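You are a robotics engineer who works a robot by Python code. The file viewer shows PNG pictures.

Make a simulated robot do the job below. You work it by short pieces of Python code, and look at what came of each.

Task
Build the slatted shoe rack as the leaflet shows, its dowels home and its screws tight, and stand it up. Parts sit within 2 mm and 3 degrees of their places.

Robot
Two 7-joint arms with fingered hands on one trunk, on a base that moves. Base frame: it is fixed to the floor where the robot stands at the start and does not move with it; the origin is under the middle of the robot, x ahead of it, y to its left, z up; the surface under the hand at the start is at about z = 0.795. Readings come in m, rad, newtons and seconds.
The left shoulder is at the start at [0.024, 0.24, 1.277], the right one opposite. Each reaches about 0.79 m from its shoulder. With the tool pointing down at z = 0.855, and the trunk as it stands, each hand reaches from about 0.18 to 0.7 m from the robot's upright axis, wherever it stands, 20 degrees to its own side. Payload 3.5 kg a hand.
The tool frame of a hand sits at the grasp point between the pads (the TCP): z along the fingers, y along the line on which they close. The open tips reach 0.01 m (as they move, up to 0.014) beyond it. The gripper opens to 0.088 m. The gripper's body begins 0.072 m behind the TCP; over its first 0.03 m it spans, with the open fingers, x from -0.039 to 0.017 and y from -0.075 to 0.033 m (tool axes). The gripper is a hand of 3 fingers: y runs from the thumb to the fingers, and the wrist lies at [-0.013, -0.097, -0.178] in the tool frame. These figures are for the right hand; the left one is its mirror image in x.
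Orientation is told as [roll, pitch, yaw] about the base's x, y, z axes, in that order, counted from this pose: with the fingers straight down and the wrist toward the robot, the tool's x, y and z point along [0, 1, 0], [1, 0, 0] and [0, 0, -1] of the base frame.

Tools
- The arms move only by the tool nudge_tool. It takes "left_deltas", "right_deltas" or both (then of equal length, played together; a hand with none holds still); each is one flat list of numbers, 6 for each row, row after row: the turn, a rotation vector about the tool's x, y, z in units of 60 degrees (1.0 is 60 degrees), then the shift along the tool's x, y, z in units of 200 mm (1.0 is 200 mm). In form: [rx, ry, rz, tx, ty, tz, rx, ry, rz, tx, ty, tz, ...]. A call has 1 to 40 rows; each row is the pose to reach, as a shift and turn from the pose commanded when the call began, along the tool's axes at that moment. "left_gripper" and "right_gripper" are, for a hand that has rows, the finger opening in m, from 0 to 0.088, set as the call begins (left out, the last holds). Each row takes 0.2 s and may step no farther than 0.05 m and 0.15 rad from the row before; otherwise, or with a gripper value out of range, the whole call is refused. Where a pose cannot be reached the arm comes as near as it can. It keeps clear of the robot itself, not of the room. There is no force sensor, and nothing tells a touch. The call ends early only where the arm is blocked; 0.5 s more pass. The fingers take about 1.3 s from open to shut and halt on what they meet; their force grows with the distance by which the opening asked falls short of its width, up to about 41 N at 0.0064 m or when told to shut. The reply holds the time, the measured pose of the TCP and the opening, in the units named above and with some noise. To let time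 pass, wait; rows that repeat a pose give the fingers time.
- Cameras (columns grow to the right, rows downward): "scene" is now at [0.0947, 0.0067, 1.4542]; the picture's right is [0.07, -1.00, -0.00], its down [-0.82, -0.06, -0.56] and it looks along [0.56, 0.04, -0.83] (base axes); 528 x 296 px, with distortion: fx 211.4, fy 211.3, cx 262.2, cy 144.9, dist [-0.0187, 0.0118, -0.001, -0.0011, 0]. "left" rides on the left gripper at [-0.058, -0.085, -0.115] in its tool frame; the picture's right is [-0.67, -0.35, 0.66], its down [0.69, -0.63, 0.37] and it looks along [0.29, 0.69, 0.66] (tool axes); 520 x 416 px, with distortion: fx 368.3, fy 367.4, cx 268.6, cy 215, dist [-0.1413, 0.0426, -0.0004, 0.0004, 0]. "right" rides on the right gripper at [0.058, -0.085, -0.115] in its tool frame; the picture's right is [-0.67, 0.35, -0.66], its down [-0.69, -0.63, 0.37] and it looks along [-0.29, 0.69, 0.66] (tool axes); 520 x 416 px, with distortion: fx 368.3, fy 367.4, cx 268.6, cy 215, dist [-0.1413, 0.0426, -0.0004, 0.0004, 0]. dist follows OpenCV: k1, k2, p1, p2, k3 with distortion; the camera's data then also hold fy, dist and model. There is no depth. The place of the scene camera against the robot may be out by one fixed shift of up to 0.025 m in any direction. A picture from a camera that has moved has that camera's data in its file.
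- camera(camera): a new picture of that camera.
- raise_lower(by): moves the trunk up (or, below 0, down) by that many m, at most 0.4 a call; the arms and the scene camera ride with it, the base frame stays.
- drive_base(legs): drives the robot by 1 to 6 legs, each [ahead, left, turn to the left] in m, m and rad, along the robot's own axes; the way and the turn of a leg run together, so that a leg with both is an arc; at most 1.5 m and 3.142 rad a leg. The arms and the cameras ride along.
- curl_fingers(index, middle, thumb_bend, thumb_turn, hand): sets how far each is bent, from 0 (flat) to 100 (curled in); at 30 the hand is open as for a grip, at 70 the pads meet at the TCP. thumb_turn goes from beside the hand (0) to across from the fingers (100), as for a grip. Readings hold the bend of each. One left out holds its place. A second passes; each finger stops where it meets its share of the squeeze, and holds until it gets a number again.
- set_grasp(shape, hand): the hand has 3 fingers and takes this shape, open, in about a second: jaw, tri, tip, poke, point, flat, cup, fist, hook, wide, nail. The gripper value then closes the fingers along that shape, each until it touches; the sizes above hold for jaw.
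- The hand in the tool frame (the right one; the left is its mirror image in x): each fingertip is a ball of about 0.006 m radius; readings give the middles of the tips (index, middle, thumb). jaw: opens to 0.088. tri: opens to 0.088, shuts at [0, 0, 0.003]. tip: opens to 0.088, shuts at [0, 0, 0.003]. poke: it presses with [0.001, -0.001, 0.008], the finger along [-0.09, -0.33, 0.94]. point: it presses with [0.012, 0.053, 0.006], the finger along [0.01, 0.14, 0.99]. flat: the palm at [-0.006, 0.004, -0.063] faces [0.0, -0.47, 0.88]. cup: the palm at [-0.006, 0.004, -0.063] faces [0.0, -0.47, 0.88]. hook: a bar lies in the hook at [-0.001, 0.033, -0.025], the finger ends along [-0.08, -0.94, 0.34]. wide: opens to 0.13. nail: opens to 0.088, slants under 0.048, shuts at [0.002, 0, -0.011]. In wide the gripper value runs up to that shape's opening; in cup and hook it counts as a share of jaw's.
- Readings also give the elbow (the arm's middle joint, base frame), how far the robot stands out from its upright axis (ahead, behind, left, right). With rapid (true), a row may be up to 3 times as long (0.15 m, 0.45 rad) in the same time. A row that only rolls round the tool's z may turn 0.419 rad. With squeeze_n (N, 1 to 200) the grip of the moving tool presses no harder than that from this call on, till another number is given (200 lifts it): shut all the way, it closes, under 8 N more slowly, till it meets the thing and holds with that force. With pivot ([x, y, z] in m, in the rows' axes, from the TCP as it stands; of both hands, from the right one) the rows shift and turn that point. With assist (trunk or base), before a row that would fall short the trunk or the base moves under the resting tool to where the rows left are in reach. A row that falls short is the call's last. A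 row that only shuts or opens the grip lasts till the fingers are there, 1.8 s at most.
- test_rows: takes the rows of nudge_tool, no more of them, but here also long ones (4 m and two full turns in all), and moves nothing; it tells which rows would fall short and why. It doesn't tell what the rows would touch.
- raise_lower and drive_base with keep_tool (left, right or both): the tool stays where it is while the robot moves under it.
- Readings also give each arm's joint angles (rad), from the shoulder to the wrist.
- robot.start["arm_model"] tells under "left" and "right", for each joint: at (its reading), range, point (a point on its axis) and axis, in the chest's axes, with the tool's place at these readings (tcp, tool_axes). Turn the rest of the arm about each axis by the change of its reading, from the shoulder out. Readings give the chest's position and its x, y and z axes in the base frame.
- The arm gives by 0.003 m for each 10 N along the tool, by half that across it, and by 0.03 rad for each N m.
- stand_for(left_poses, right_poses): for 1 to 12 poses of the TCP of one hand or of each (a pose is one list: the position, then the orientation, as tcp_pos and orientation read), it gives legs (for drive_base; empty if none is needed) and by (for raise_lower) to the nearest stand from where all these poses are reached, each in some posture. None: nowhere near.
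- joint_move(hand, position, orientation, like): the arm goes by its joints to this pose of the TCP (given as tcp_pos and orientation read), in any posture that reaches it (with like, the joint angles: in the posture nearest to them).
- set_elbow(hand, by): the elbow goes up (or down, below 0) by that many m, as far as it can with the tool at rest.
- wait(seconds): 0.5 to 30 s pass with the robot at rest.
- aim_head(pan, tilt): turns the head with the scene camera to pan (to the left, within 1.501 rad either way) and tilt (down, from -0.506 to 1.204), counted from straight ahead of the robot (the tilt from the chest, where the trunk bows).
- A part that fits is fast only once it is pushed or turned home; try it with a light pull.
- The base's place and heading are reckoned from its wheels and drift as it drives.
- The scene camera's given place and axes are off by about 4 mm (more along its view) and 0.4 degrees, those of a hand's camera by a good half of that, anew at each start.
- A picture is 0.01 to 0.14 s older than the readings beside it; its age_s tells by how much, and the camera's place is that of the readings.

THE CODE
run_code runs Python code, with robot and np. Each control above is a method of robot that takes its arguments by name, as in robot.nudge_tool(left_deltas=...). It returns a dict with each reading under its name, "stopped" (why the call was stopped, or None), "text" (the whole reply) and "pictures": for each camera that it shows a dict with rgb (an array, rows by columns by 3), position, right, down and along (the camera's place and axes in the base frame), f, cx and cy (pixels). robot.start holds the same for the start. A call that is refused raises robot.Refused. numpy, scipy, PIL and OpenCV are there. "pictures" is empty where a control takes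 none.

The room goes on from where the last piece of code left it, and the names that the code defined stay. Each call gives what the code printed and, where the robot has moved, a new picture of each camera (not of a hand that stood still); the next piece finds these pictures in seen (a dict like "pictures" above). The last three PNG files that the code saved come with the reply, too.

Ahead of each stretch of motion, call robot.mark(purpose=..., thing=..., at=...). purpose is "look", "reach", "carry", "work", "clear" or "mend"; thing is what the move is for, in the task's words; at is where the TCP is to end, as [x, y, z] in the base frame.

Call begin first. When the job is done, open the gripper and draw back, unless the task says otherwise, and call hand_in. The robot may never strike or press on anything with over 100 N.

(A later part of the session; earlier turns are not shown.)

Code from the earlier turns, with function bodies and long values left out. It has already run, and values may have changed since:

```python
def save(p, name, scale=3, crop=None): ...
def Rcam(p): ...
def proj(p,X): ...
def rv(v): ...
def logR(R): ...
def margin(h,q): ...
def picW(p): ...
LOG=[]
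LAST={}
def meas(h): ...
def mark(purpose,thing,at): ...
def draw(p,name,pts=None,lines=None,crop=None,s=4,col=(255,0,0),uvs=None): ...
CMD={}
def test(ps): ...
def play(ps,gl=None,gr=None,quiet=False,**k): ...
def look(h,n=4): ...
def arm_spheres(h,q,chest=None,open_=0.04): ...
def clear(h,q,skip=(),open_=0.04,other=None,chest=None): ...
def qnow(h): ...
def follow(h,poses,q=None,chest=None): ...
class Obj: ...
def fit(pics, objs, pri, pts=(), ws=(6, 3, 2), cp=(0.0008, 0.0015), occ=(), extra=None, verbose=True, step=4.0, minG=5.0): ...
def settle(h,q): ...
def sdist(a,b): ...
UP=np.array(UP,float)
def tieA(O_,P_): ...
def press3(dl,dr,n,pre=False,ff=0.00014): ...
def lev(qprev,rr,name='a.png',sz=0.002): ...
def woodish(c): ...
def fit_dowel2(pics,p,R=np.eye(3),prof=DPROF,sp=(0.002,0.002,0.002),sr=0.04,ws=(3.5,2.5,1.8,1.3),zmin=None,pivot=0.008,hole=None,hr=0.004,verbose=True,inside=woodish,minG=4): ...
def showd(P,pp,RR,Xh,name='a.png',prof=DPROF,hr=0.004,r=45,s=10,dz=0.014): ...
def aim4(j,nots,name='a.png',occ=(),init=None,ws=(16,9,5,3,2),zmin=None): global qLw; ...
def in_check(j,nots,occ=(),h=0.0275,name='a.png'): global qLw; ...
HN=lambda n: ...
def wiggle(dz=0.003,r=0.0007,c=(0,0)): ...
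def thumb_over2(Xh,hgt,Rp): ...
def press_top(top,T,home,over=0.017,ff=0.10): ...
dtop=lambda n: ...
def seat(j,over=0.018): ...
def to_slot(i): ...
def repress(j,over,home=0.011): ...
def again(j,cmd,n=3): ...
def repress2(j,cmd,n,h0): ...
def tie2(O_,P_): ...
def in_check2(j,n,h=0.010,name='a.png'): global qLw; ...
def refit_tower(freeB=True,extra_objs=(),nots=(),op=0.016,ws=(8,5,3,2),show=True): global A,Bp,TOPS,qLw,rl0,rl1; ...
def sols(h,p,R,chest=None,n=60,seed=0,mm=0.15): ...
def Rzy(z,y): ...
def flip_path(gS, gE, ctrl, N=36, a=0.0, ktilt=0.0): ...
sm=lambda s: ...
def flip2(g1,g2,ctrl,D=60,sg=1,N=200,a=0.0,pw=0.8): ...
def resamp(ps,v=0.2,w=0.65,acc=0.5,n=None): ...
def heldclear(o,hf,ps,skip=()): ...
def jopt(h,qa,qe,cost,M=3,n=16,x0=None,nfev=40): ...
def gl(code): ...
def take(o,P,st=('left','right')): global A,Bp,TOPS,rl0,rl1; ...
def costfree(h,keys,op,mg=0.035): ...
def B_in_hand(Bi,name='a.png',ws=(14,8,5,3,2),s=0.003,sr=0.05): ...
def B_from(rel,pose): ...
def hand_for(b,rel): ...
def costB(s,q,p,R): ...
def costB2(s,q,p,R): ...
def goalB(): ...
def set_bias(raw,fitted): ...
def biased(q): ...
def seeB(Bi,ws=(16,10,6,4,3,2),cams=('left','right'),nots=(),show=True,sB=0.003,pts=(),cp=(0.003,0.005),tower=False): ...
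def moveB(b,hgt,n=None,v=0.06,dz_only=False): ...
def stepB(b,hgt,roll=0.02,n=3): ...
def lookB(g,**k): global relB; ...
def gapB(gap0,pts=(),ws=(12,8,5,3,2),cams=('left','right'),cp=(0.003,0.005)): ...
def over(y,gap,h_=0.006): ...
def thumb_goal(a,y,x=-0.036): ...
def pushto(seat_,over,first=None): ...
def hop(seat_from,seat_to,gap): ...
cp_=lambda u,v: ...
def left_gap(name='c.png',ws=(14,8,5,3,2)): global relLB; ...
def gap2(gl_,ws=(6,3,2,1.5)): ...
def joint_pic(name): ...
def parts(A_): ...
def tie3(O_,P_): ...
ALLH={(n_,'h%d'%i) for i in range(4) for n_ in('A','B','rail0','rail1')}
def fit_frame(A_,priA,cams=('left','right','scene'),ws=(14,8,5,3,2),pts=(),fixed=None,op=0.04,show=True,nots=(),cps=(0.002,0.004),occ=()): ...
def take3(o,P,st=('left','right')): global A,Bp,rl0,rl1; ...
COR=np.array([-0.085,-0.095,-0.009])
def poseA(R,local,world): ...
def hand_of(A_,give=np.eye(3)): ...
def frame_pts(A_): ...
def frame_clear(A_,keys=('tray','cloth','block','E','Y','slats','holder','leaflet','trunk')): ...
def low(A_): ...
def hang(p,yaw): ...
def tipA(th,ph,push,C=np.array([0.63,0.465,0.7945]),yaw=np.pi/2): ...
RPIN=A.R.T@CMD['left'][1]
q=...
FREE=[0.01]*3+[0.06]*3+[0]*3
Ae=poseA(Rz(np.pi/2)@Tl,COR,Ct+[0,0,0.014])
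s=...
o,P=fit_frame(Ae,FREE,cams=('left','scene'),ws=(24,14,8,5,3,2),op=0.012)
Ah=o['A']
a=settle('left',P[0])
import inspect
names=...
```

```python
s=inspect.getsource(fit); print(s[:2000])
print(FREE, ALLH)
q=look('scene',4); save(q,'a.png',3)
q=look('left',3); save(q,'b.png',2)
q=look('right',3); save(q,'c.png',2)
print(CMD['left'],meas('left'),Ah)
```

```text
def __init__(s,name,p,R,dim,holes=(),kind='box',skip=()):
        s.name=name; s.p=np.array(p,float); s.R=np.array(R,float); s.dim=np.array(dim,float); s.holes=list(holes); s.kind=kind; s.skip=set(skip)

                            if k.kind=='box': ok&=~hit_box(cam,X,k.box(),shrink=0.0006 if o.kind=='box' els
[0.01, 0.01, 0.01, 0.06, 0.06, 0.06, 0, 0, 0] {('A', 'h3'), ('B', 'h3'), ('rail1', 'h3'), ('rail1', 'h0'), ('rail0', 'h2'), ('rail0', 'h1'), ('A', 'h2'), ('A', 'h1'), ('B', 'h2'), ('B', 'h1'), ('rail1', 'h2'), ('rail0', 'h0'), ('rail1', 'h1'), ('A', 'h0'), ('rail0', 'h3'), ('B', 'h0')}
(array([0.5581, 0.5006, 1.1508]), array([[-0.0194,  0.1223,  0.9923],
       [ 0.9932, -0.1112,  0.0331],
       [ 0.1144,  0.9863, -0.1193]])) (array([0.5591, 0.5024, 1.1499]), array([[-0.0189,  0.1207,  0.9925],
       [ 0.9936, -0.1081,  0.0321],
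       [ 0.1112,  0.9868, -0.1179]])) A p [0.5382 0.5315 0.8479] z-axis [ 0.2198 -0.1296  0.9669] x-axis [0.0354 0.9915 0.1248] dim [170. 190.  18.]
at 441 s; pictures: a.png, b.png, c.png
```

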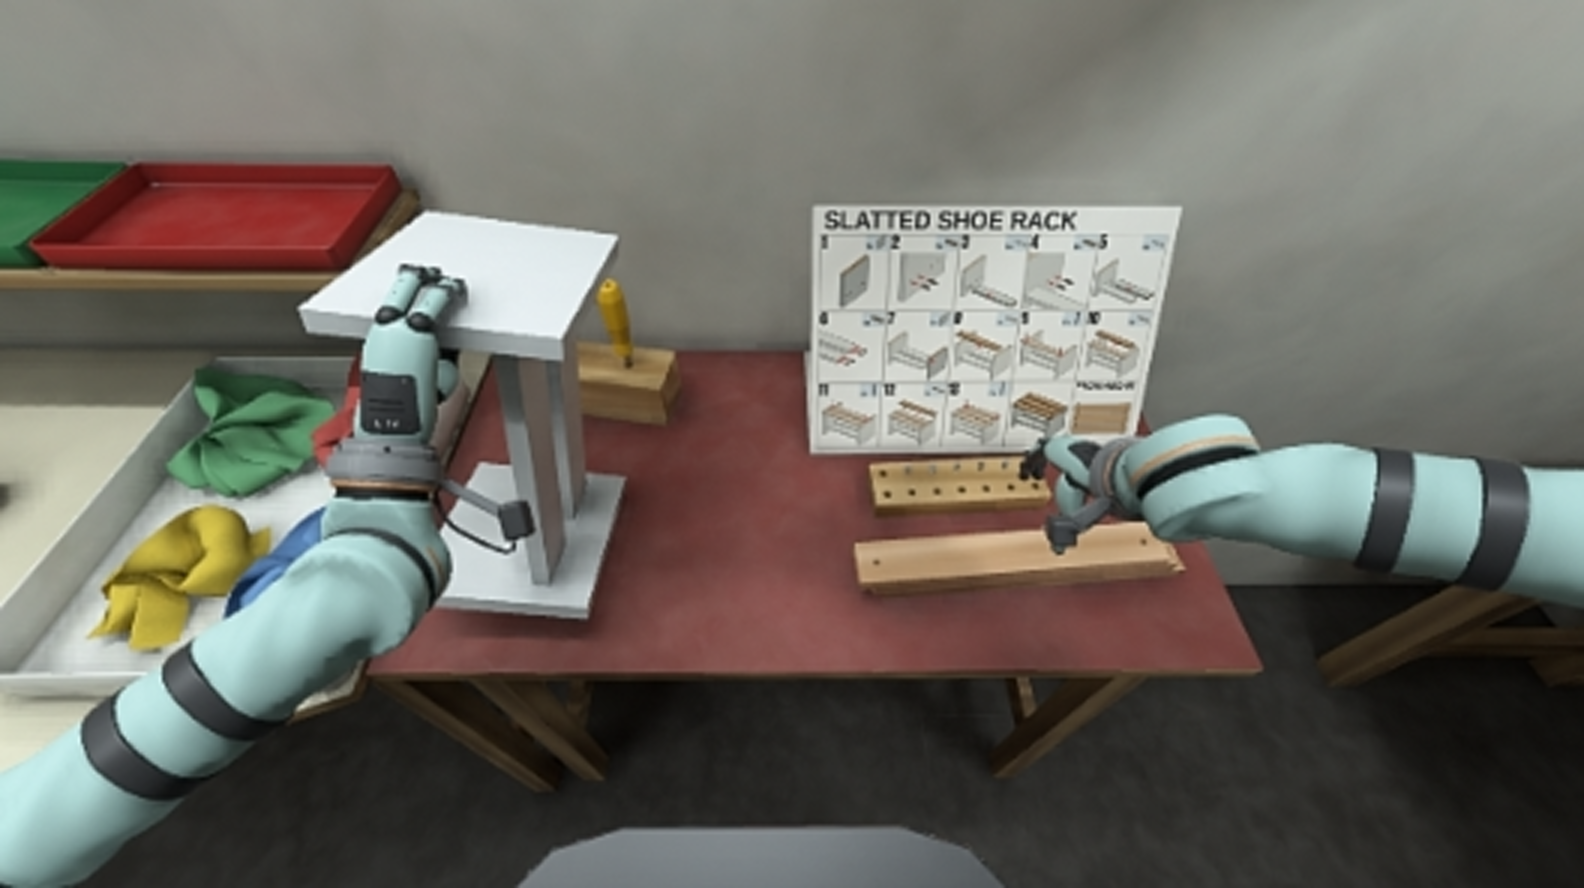

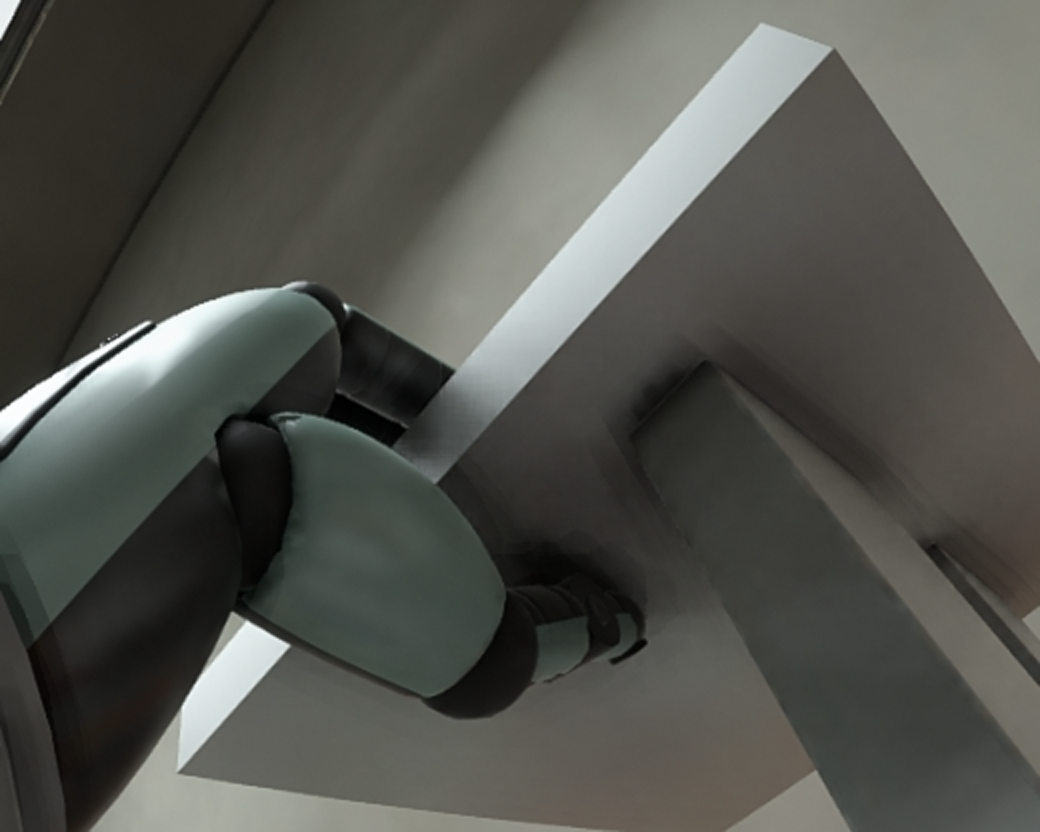

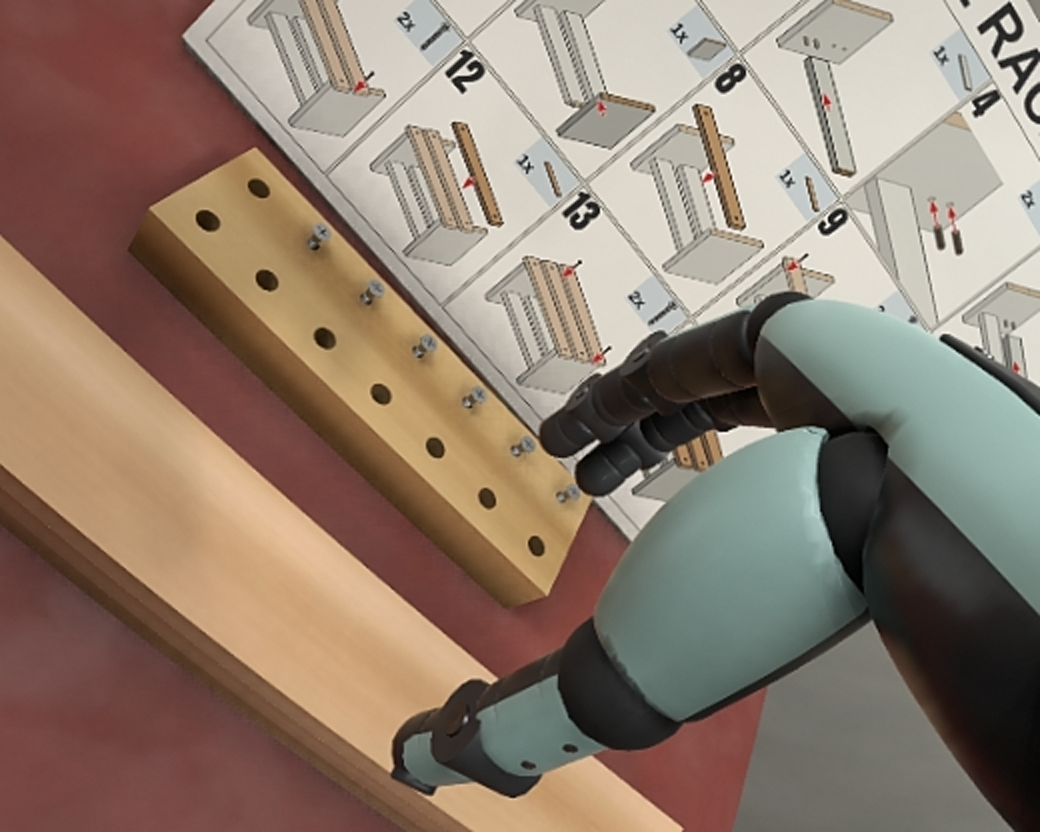

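```python
p0,R0=CMD['left']
PIN0=(p0-Ah.p)@Ah.R; g0=logR(Ah.R.T@R0@RPIN.T); print(PIN0,g0,Ah.W(COR))
from scipy.spatial.transform import Rotation as Rot
yaw0,mth,ph0=Rot.from_matrix(Ah.R).as_euler('ZYX'); th0=-mth; print(yaw0,th0,ph0)
C0=Ah.W(COR); Cz=np.array([C0[0],C0[1],0.7945]); PIN1=np.array([PIN0[0],PIN0[1],0.2992])
def sms(x): x=np.clip(x,0,1); return x*x*(3-2*x)
def tipstate(th,PU=0.085):
    a=sms((th-th0)/(0.46-th0)); push=PU*sms((th-np.radians(55))/np.radians(31))
    k=tipA(th,ph0*(1-a),push,C=Cz,yaw=yaw0+(np.pi/2-yaw0)*a)
    return k,(k.W(PIN0+(PIN1-PIN0)*min(1,0.3+a)),k.R@rv(g0*(1-a))@RPIN)
ths=np.linspace(th0,np.pi/2,90); ST=[tipstate(t) for t in ths]
dense=[(p0,R0)]+[s[1] for s in ST]
Q,E=follow('left',dense)
SR=arm_spheres('right',qnow('right'),open_=0.07)
for i in range(0,90,6):
    k,hp=ST[i]; print(round(np.degrees(ths[i])),hp[0].round(3),frame_clear(k),clear('left',Q[i+1],skip=('A','B','rail0','rail1'),open_=0.018,other=SR),Q[i+1].round(2),round(E[i+1],4),round(sdist(frame_pts(k),SR).min() if hasattr(sdist(frame_pts(k),SR),'min') else 0,3))
k,hp=ST[-1]; print(hp[0],frame_clear(k),clear('left',Q[-1],skip=('A','B','rail0','rail1'),open_=0.018,other=SR),Q[-1].round(2),margin('left',Q[-1]))
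```

```text
[0.0078 0.0479 0.3013] [-0.0992  0.02    0.0553] [0.6259 0.4478 0.8075]
1.5350763708082895 0.12517116127498906 0.22625027676688203
7 [0.558 0.501 1.137] (24, 'cloth') (0.082, 'trunk') [ 0.12  0.76 -0.55  2.1   1.39  0.94 -1.58] 0.0 0.342
13 [0.541 0.468 1.137] (29, 'cloth') (0.08, 'trunk') [ 0.11  0.72 -0.61  2.14  1.32  0.92 -1.69] 0.0001 0.305
18 [0.51  0.437 1.127] (34, 'cloth') (0.079, 'trunk') [ 0.07  0.69 -0.68  2.17  1.17  0.91 -1.73] 0.0001 0.268
24 [0.486 0.407 1.115] (40, 'cloth') (0.077, 'trunk') [ 0.04  0.66 -0.76  2.17  1.05  0.89 -1.78] 0.0001 0.236
30 [0.483 0.377 1.108] (48, 'cloth') (0.074, 'trunk') [ 0.06  0.6  -0.8   2.15  1.07  0.82 -1.9 ] 0.0001 0.209
35 [0.483 0.347 1.1  ] (58, 'cloth') (0.067, 'trunk') [ 0.07  0.52 -0.83  2.12  1.1   0.74 -2.02] 0.0001 0.183
41 [0.483 0.317 1.089] (70, 'cloth') (0.054, 'trunk') [ 0.08  0.45 -0.85  2.08  1.13  0.66 -2.13] 0.0001 0.16
46 [0.483 0.289 1.075] (85, 'cloth') (0.044, 'trunk') [ 0.09  0.37 -0.87  2.02  1.15  0.6  -2.24] 0.0001 0.142
52 [0.483 0.263 1.058] (100, 'cloth') (0.029, 'trunk') [ 0.09  0.3  -0.89  1.96  1.17  0.54 -2.34] 0.0001 0.13
57 [0.483 0.24  1.039] (111, 'block') (0.019, 'trunk') [ 0.09  0.24 -0.9   1.88  1.17  0.49 -2.43] 0.0001 0.127
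63 [0.483 0.229 1.017] (92, 'slats') (0.015, 'trunk') [ 0.08  0.21 -0.9   1.83  1.17  0.45 -2.49] 0.0 0.135
69 [0.483 0.229 0.993] (65, 'slats') (0.015, 'trunk') [ 0.07  0.22 -0.9   1.78  1.17  0.42 -2.53] 0.0 0.148
74 [0.483 0.234 0.968] (41, 'slats') (0.016, 'trunk') [ 0.07  0.23 -0.9   1.74  1.16  0.4  -2.57] 0.0 0.159
80 [0.483 0.237 0.941] (26, 'slats') (0.017, 'trunk') [ 0.07  0.23 -0.91  1.68  1.14  0.39 -2.6 ] 0.0 0.162
85 [0.483 0.233 0.912] (25, 'slats') (0.015, 'trunk') [ 0.07  0.21 -0.92  1.59  1.11  0.38 -2.64] 0.0001 0.16
[0.483  0.2246 0.8873] (24, 'slats') (0.012, 'trunk') [ 0.09  0.17 -0.92  1.5   1.08  0.39 -2.68] 0.32644114075660546
at 441 s; pictures: none, as the robot has not moved
```

```python
i1=int(np.argmin(np.abs(ths-np.radians(52))))
ps={'left':resamp(dense[:i1+2],v=0.13,w=0.45,acc=0.7)}
print(len(ps['left']),test(ps).split('\n')[0])
mark('carry','shoe rack frame, tipped onto its feet',ST[-1][1][0])
r=play(ps)
Ae=ST[i1][0]
o,P=fit_frame(Ae,FREE,cams=('scene','left'),op=0.018)
print(o['A'].W(COR),o['A'].W([-0.085,0.095,-0.009]),Rot.from_matrix(o['A'].R).as_euler('ZYX'))
```

```text
15 every row is in reach
left n 15 at [0.4809 0.2611 1.0597] err mm [-2.1 -1.7  1.8] rot [-0.002 -0.015 -0.011] grip 0.0071 q [ 0.09  0.31 -0.89  1.96  1.13  0.55 -2.3 ]
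["left joints allow a turn about the tool's z of: [0.175, -1.571]"]
A p [0.5239 0.4882 0.8674] z-axis [ 0.0133 -0.7802  0.6254] x-axis [-0.013   0.6252  0.7803] dim [170. 190.  18.] moved [-7.  -5.   0.5] [-9.6 -1.9 18.6] {'scene': array([-2.4, -4.2,  0. ]), 'left': array([1.1, 0.7, 3.8])}
[0.6198 0.4438 0.7956] [0.4299 0.4403 0.7952] [ 1.5916 -0.8952 -0.0029]
at 444 s; pictures: scene, left, a.png, b.png
```

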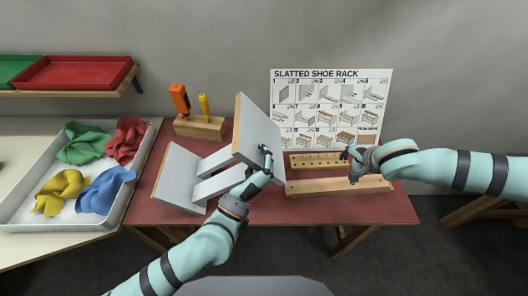

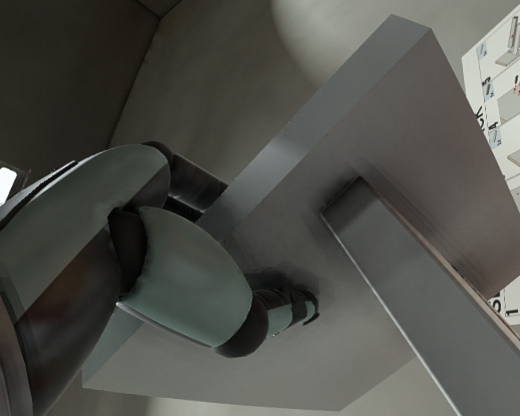

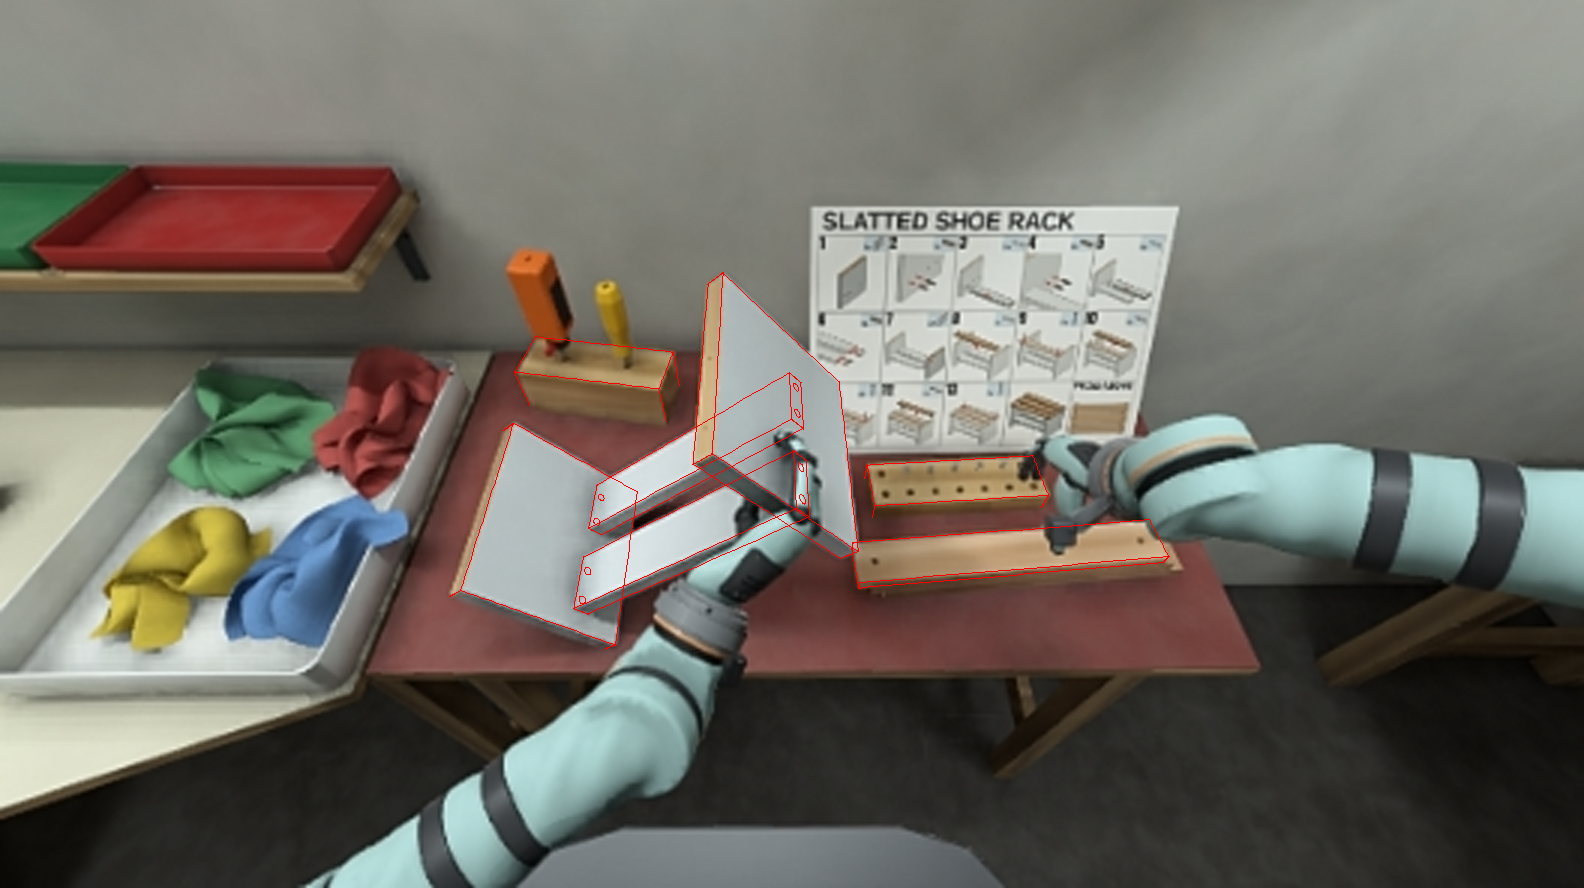

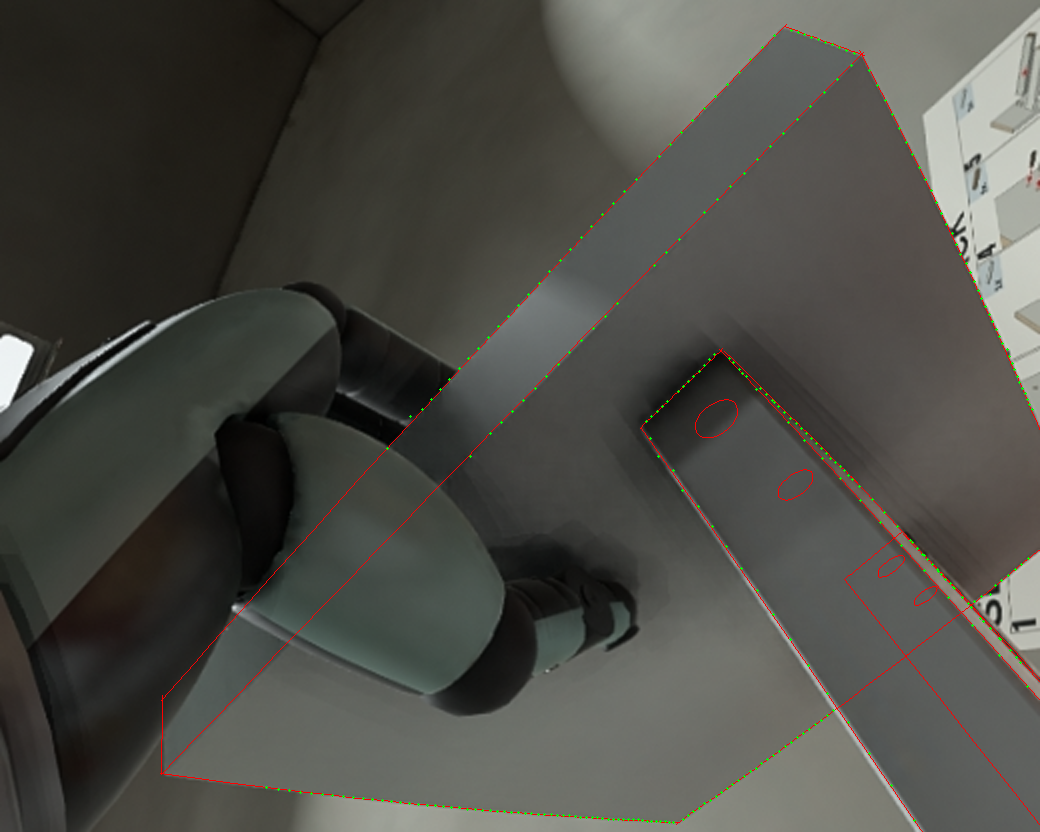

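```python
Am=o['A']; settle('left',P[1]); p0,R0=CMD['left']
PIN0=(p0-Am.p)@Am.R; g0=logR(Am.R.T@R0@RPIN.T); print(PIN0,g0)
yaw0,mth,ph0=Rot.from_matrix(Am.R).as_euler('ZYX'); th0=-mth; C0=Am.W(COR)
def tipstate(th,PU=0.088):
    a=sms((th-np.radians(63))/np.radians(22)); b=sms((th-th0)/(np.pi/2-th0))
    k=tipA(th,ph0*(1-b),PU*a,C=np.array([C0[0]+0.007*a,C0[1],C0[2]+(0.7945-C0[2])*b]),yaw=yaw0+(np.pi/2-yaw0)*a)
    return k,(k.W(PIN0),k.R@rv(g0*(1-b))@RPIN)
ths=np.linspace(th0,np.radians(86),70); ST=[tipstate(t) for t in ths]
dense=[s[1] for s in ST]
print([(round(np.degrees(t)),frame_clear(s[0])[0]) for t,s in list(zip(ths,ST))[::6]],dense[-1][0])
ps={'left':resamp(dense,v=0.09,w=0.35,acc=0.6)}
print(len(ps['left']),test(ps).split('\n')[0])
r=play(ps)
Ae=ST[-1][0]
o,P=fit_frame(Ae,FREE,cams=('scene','left'),op=0.018)
print(o['A'].W(COR),o['A'].W([-0.085,0.095,-0.009]),Rot.from_matrix(o['A'].R).as_euler('ZYX'),o['A'].W([-0.085,-0.095,0.307]),o['A'].W([-0.085,0.095,0.307]))
```

```text
left true-cmd mm [-3.  -3.2  2.2] mrad [ -0.9 -14.6 -16. ]
[0.008  0.0477 0.2983] [-0.0134 -0.0096 -0.013 ]
[(51, 104), (54, 112), (57, 116), (60, 105), (63, 91), (66, 76), (69, 61), (72, 46), (75, 32), (78, 23), (81, 23), (84, 25)] [0.4841 0.2318 0.9087]
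14 every row is in reach
left n 14 at [0.4876 0.233  0.9082] err mm [ 3.5  1.2 -0.5] rot [-0.004 -0.009 -0.006] grip 0.0065 q [ 0.11  0.23 -0.94  1.57  1.1   0.41 -2.62]
["left joints allow a turn about the tool's z of: [0.175, -1.222]"]
A p [0.5255 0.5298 0.8826] z-axis [ 0.0238 -0.9971  0.072 ] x-axis [-0.0041  0.072   0.9974] dim [170. 190.  18.] moved [-6.3  1.   2.7] [-2.3 -2.4 24.1] {'scene': array([-3.2, -2.9,  3.1]), 'left': array([-0.7,  0.1,  5.7])}
[0.6206 0.5349 0.7974] [0.4306 0.5304 0.797 ] [ 1.6279 -1.4987 -0.0332] [0.6281 0.2199 0.8202] [0.4382 0.2153 0.8197]
at 447 s; pictures: scene, left, a.png, b.png
```

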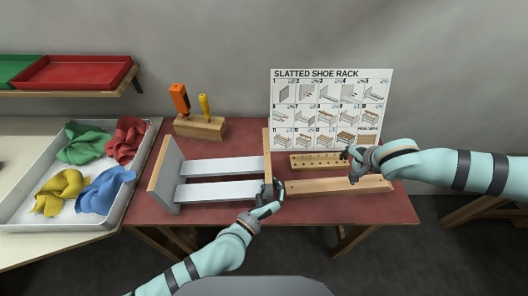

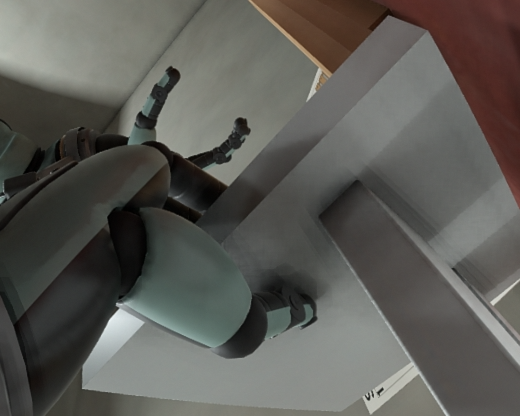

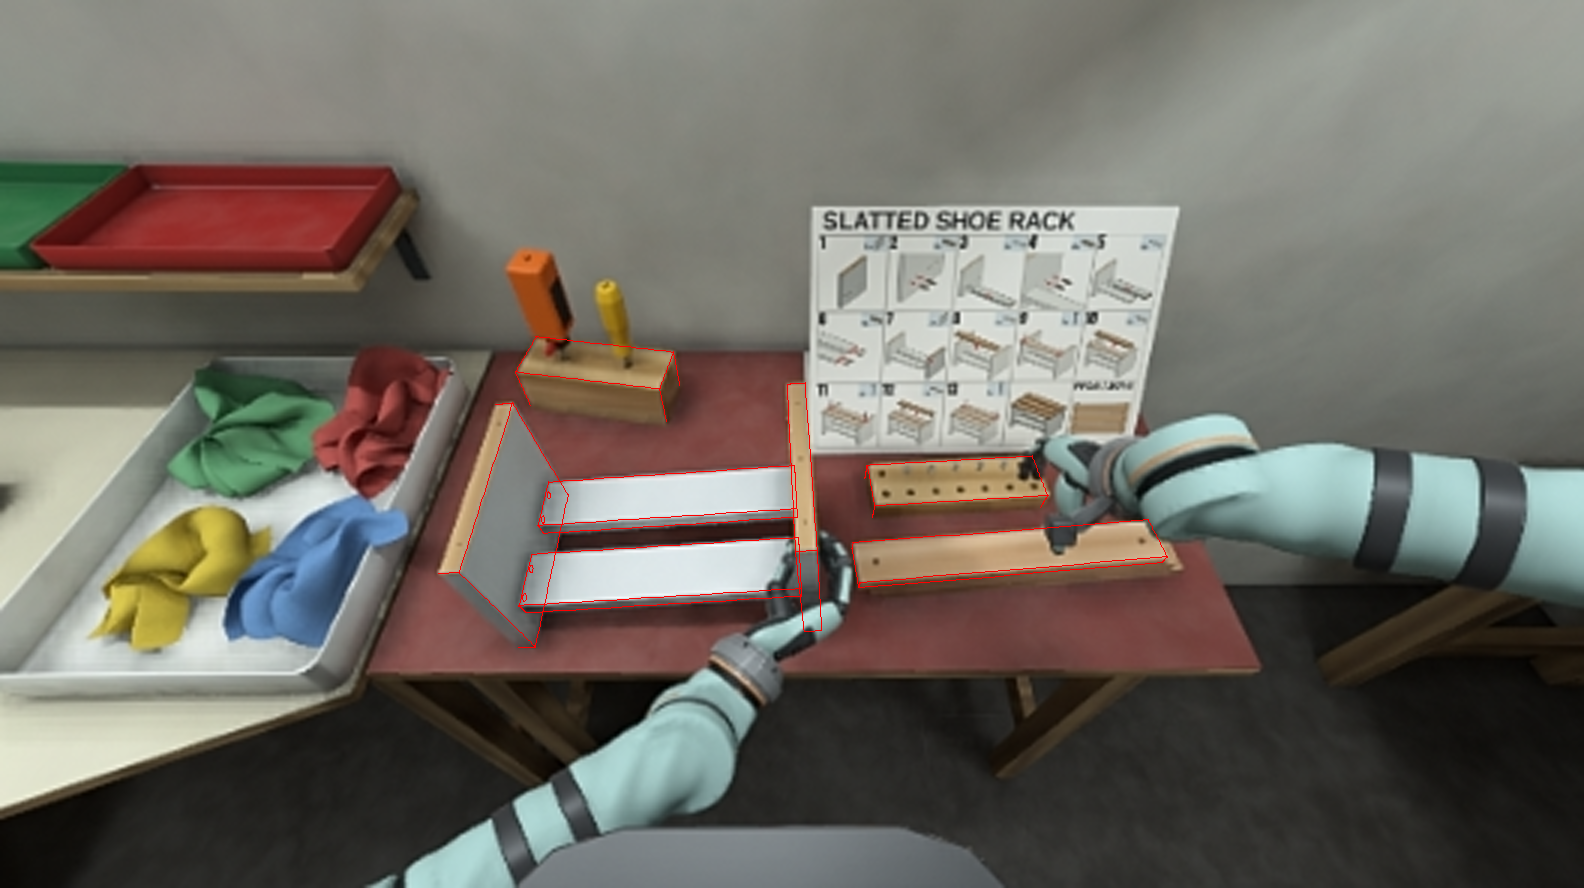

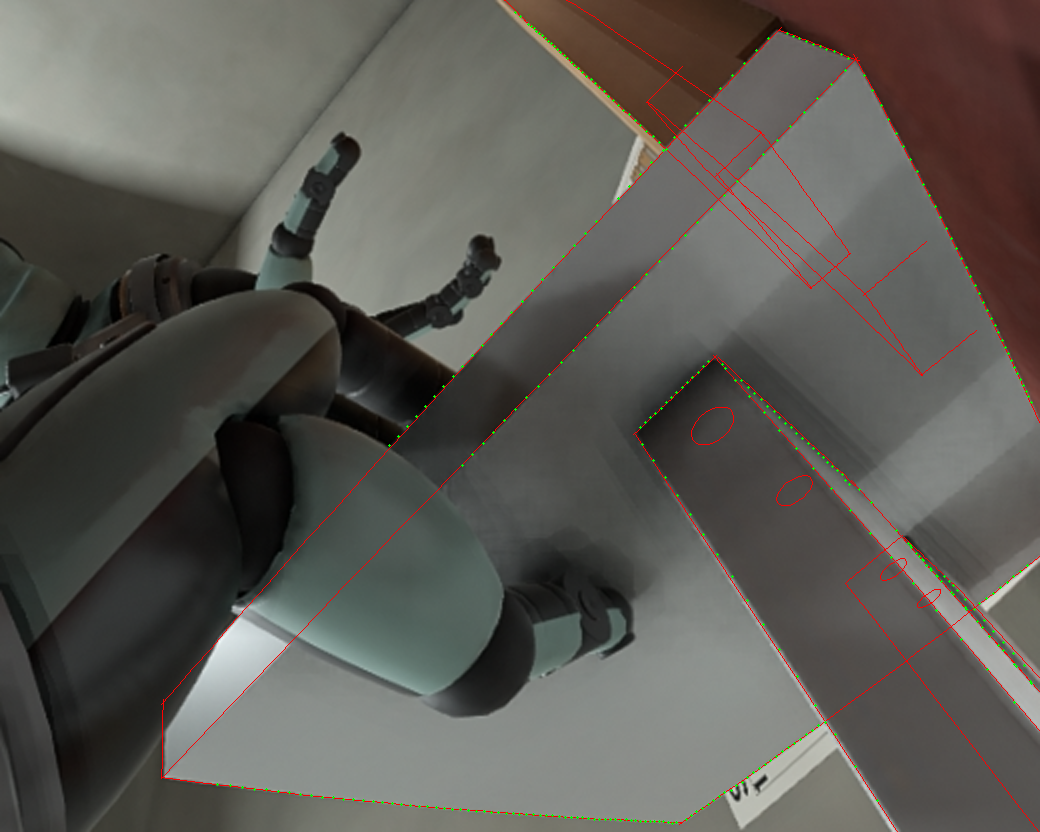

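```python
Am=o['A']; settle('left',P[1]); p0,R0=CMD['left']
e0=Am.W(COR); e1=Am.W([-0.085,0.095,-0.009]); axv=(e0-e1)/np.linalg.norm(e0-e1); ang=np.arcsin(Am.R[2,2])+0.003
dense=[]
for t in np.linspace(0,ang,12):
    Rr=rv(axv*t); dense.append((e0+Rr@(p0-e0),Rr@R0))
print(ang,dense[-1][0])
ps={'left':resamp(dense,v=0.04,w=0.2,acc=0.4)}
r=play(ps)
Ae=Am.copy(); Rr=rv(axv*(ang-0.003)); Ae.R=Rr@Am.R; Ae.p=e0+Rr@(Am.p-e0)
o,P=fit_frame(Ae,FREE,cams=('scene','left'),op=0.018)
print([o['A'].W([-0.085,y,z]) for z in(-0.009,0.307) for y in(-.095,.095)])
```

```text
left true-cmd mm [ 1.  -0.7  2.4] mrad [ -3.5  -6.8 -13.7]
0.07509312966022337 [0.4853 0.2234 0.8883]
left n 6 at [0.4885 0.2258 0.8868] err mm [ 3.2  2.3 -1.5] rot [-0.005 -0.008 -0.003] grip 0.0067 q [ 0.11  0.18 -0.93  1.49  1.08  0.39 -2.65]
["left joints allow a turn about the tool's z of: [0.175, -1.222]"]
A p [0.5266 0.5251 0.8801] z-axis [ 0.0278 -0.9996 -0.0003] x-axis [-0.0038 -0.0004  1.    ] dim [170. 190.  18.] moved [ 1.   1.4 -2.1] [ 0.3 -1.4  3.8] {'scene': array([-2.5, -2.6,  1.2]), 'left': array([ 0.7, -0.1,  1. ])}
[array([0.6216, 0.5368, 0.7955]), array([0.4317, 0.5315, 0.7948]), array([0.6304, 0.2209, 0.7954]), array([0.4405, 0.2156, 0.7947])]
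at 449 s; pictures: scene, left, a.png, b.png
```

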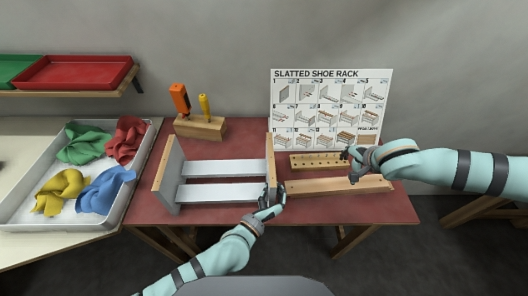

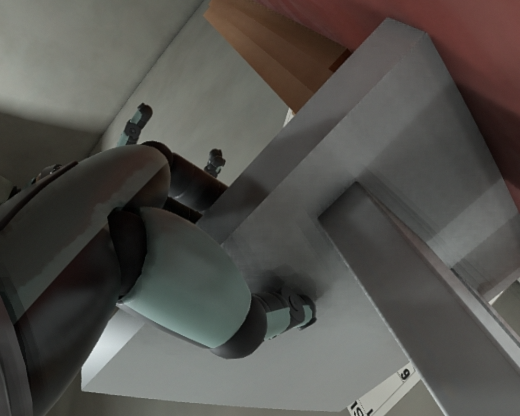

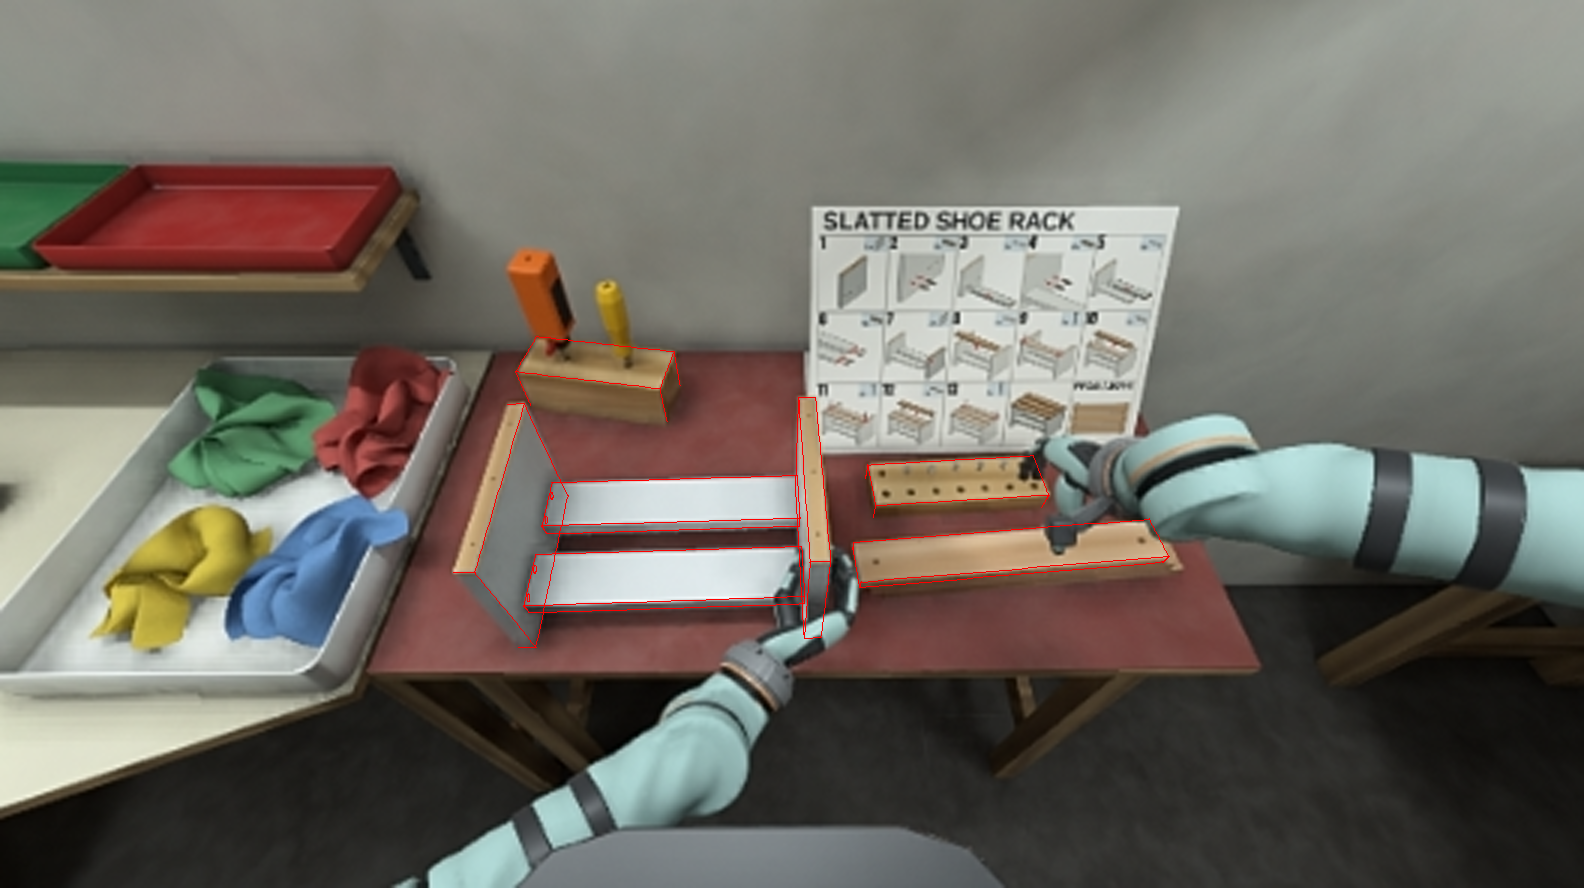

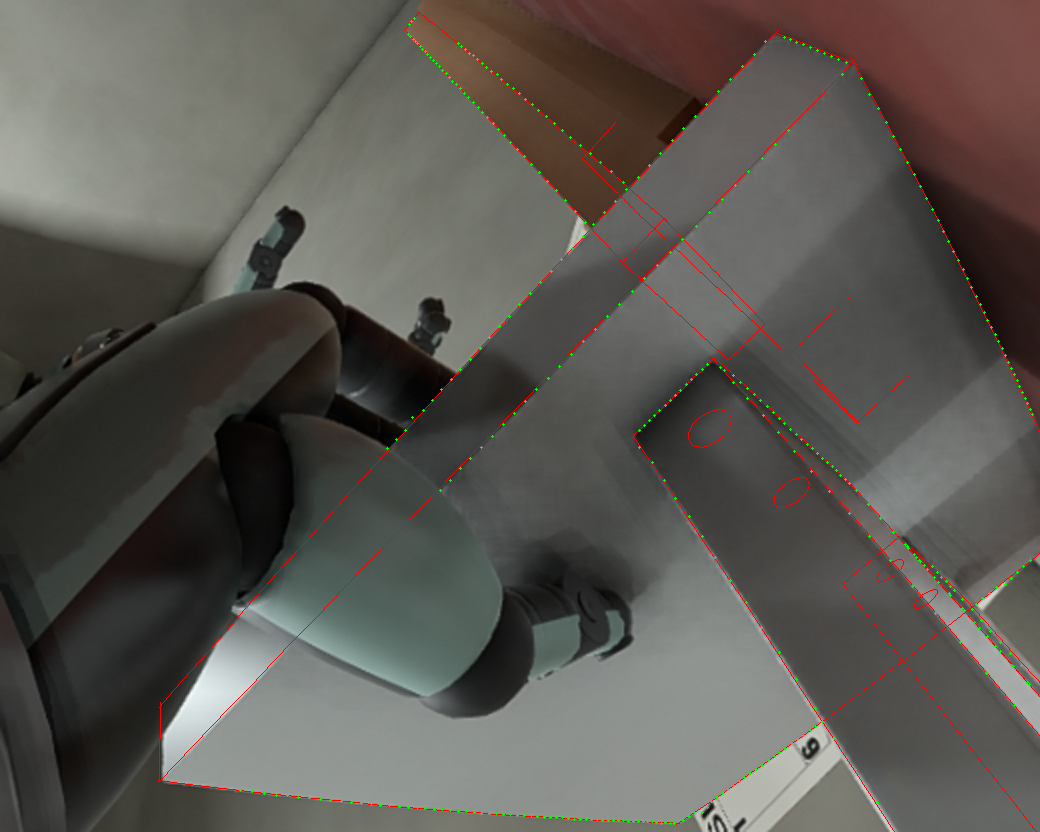

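```python
take3(o,P)
print(LAST['text'])
cands=[]
def allpics():
    out=[]
    for r in LOG:
        for c,p in (r.get('pictures') or {}).items(): out.append((c,picW(p)))
    for k,v in list(globals().items()):
        if isinstance(v,dict) and 'rgb' in v and 'position' in v: out.append((k,v))
    return out
X=np.array([0.801,0.544,0.93])
AP=allpics(); print(len(AP))
for i,(c,p) in enumerate(AP):
    try:
        cc=(X-p['position'])@Rcam(p)
        if cc[2]<0.05 or np.hypot(cc[0],cc[1])>cc[2]: continue
        uv=proj(p,X)[0]; H_,W_=p['rgb'].shape[:2]
        if not(15<uv[0]<W_-15 and 15<uv[1]<H_-15): continue
        u,v=int(uv[0]),int(uv[1]); pat=p['rgb'][max(0,v-25):v+25,max(0,u-25):u+25].astype(int)
        org=((pat[...,0]>1.7*pat[...,1])&(pat[...,0]>110)&(pat[...,2]<60)).sum()
        if org>50: cands.append((p['f']/cc[2],i,c,org,p['position'].round(2)))
    except Exception as e: pass
cands.sort(key=lambda a:-a[0])
for c in cands[:25]: print(c)
```

```text
left true-cmd mm [ 2.2  1.5 -1.9] mrad [-3.8 -5.4 -5.9]
clock: 448.8
left_tcp_pos: [0.5182, 0.1452, 0.8868]
left_orientation: [1.574, 0.001, -1.734]
left_grip_width: 0.0067
left_shape: jaw
left_bend: [66.0, 65.0, 62.0, 100.0]
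left_fingertips: [[-0.0043, 0.0104, 0.0045], [0.0104, 0.0111, 0.0043], [0.0011, -0.013, 0.002]]
left_joint angles: [0.106, 0.183, -0.929, 1.489, 1.079, 0.393, -2.651]
left_elbow: [0.2278, 0.5152, 0.9792]
right_tcp_pos: [0.5109, -0.0769, 0.9309]
right_orientation: [0.0, 0.006, -0.081]
right_grip_width: 0.0712
right_shape: jaw
right_bend: [38.0, 38.0, 37.0, 98.0]
right_fingertips: [[0.0054, 0.0403, 0.0028], [-0.0084, 0.042, 0.003], [-0.0002, -0.0419, 0.003]]
right_joint angles: [0.827, 1.253, -1.279, 2.04, 0.798, -1.052, 1.573]
right_elbow: [0.222, -0.2583, 1.226]
left joints allow a turn about the tool's z of: [0.175, -1.222]
trunk travel left (down, up): [-0.353, 0.101]
robot x, y, heading: [0.1237, 0.255, -0.165]
stands out: [0.5, 0.247, 0.343, 0.565]
chest position: [0.1042, 0.26, 1.2783]
chest axes: [[0.9862, -0.1626, -0.0299], [0.1627, 0.9867, 0.0008], [0.0293, -0.0057, 0.9996]]
head pan, tilt: [-0.002, 0.852]
65
(np.float64(757.7531268524544), 54, 'qL1', np.int64(347), array([0.36, 0.38, 1.14]))
(np.float64(755.8152255090702), 7, 'L1', np.int64(332), array([0.36, 0.38, 1.14]))
(np.float64(738.0375317939632), 56, 'qR', np.int64(669), array([0.39, 0.31, 1.23]))
(np.float64(270.5042031867175), 55, 'qS', np.int64(88), array([0.19, 0.26, 1.45]))
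(np.float64(268.76882898771777), 59, 'qS0', np.int64(93), array([0.19, 0.25, 1.45]))
(np.float64(268.54558898776145), 20, 'S4', np.int64(329), array([0.19, 0.25, 1.45]))
(np.float64(268.11319130513897), 53, 'S_', np.int64(331), array([0.18, 0.25, 1.45]))
(np.float64(267.8680360663621), 38, 'Sn', np.int64(324), array([0.19, 0.25, 1.45]))
(np.float64(265.59689291084146), 61, 'qN', np.int64(237), array([0.18, 0.25, 1.45]))
(np.float64(263.230337628832), 11, 'S2', np.int64(325), array([0.18, 0.27, 1.46]))
(np.float64(263.1684461437728), 5, 'S1', np.int64(327), array([0.18, 0.27, 1.46]))
(np.float64(248.26832062568135), 3, 'S0', np.int64(120), array([0.09, 0.01, 1.45]))
(np.float64(237.83933974428155), 8, 'S0w', np.int64(267), array([0.09, 0.02, 1.45]))
(np.float64(237.8393397442815), 0, 'scene', np.int64(265), array([0.09, 0.02, 1.45]))
at 449 s; pictures: none, as the robot has not moved
```

```python
for i,n_ in((54,'a.png'),(56,'b.png')):
    p=AP[i][1]; uv=proj(p,X)[0]; u,v=uv.astype(int)
    draw(p,n_,crop=(max(0,u-80),max(0,v-80),min(520,u+80),min(416,v+80)),s=6)
q=biased(look('scene',12)); uv=proj(q,X)[0]; u,v=uv.astype(int)
draw(q,'c.png',crop=(u-35,v-35,u+55,v+35),s=12)
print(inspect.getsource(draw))
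```

```text
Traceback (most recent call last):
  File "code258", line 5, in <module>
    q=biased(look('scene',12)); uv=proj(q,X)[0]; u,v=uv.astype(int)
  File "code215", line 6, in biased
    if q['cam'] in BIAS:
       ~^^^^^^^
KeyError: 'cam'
at 449 s; pictures: a.png, b.png
```

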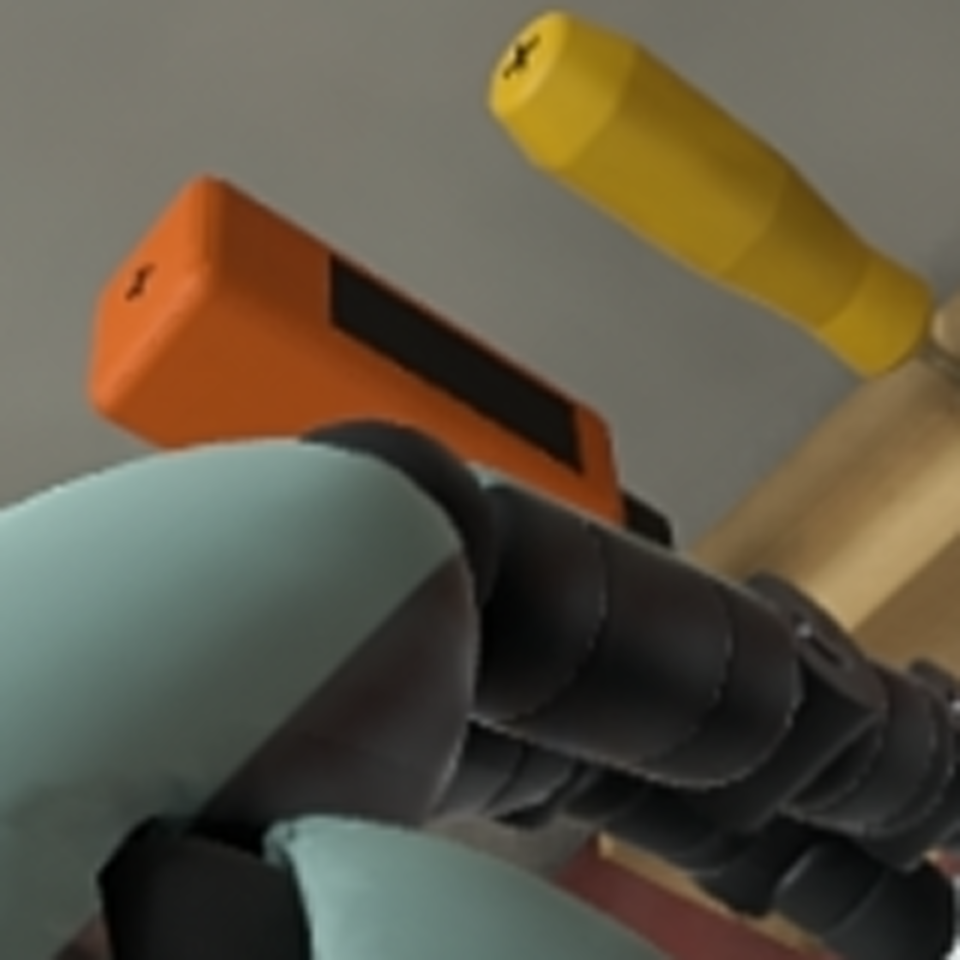

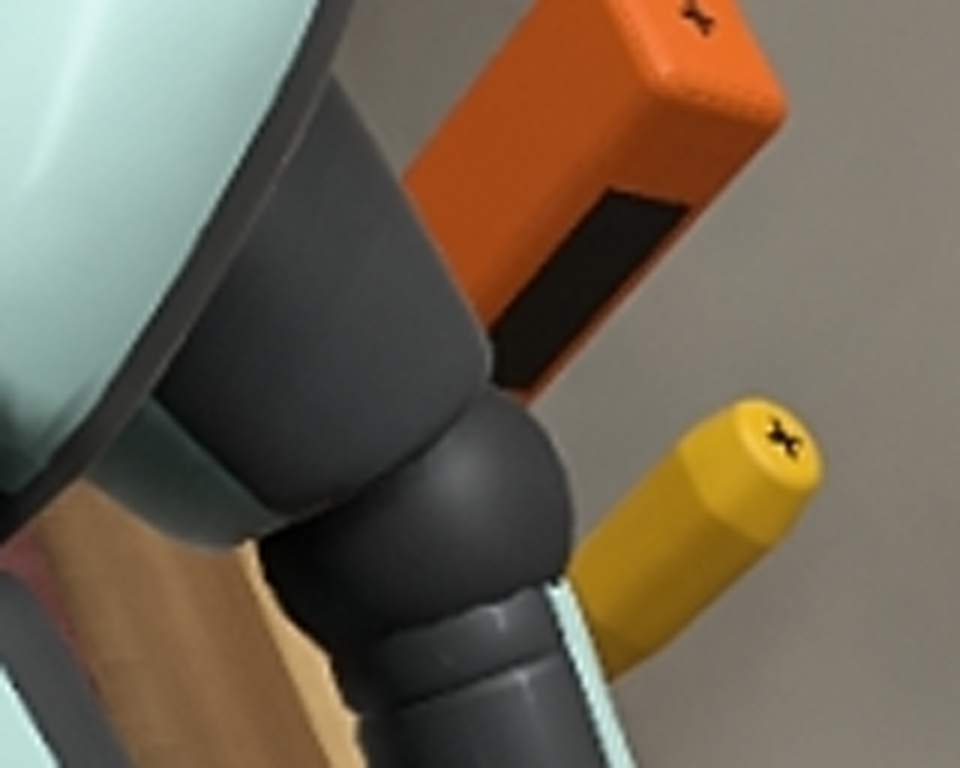

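```python
def scene(n=4,op=0.04):
    q=look('scene',n); q['cam']='scene'; q['cp']=(0.004,0.005); q['S']=np.concatenate([arm_spheres(h_,qnow(h_),open_=op) for h_ in('left','right')]); return biased(q)
q=scene(12); uv=proj(q,X)[0]; u,v=uv.astype(int)
draw(q,'c.png',crop=(u-35,v-35,u+55,v+35),s=12)
```

```text
at 449 s; pictures: c.png
```

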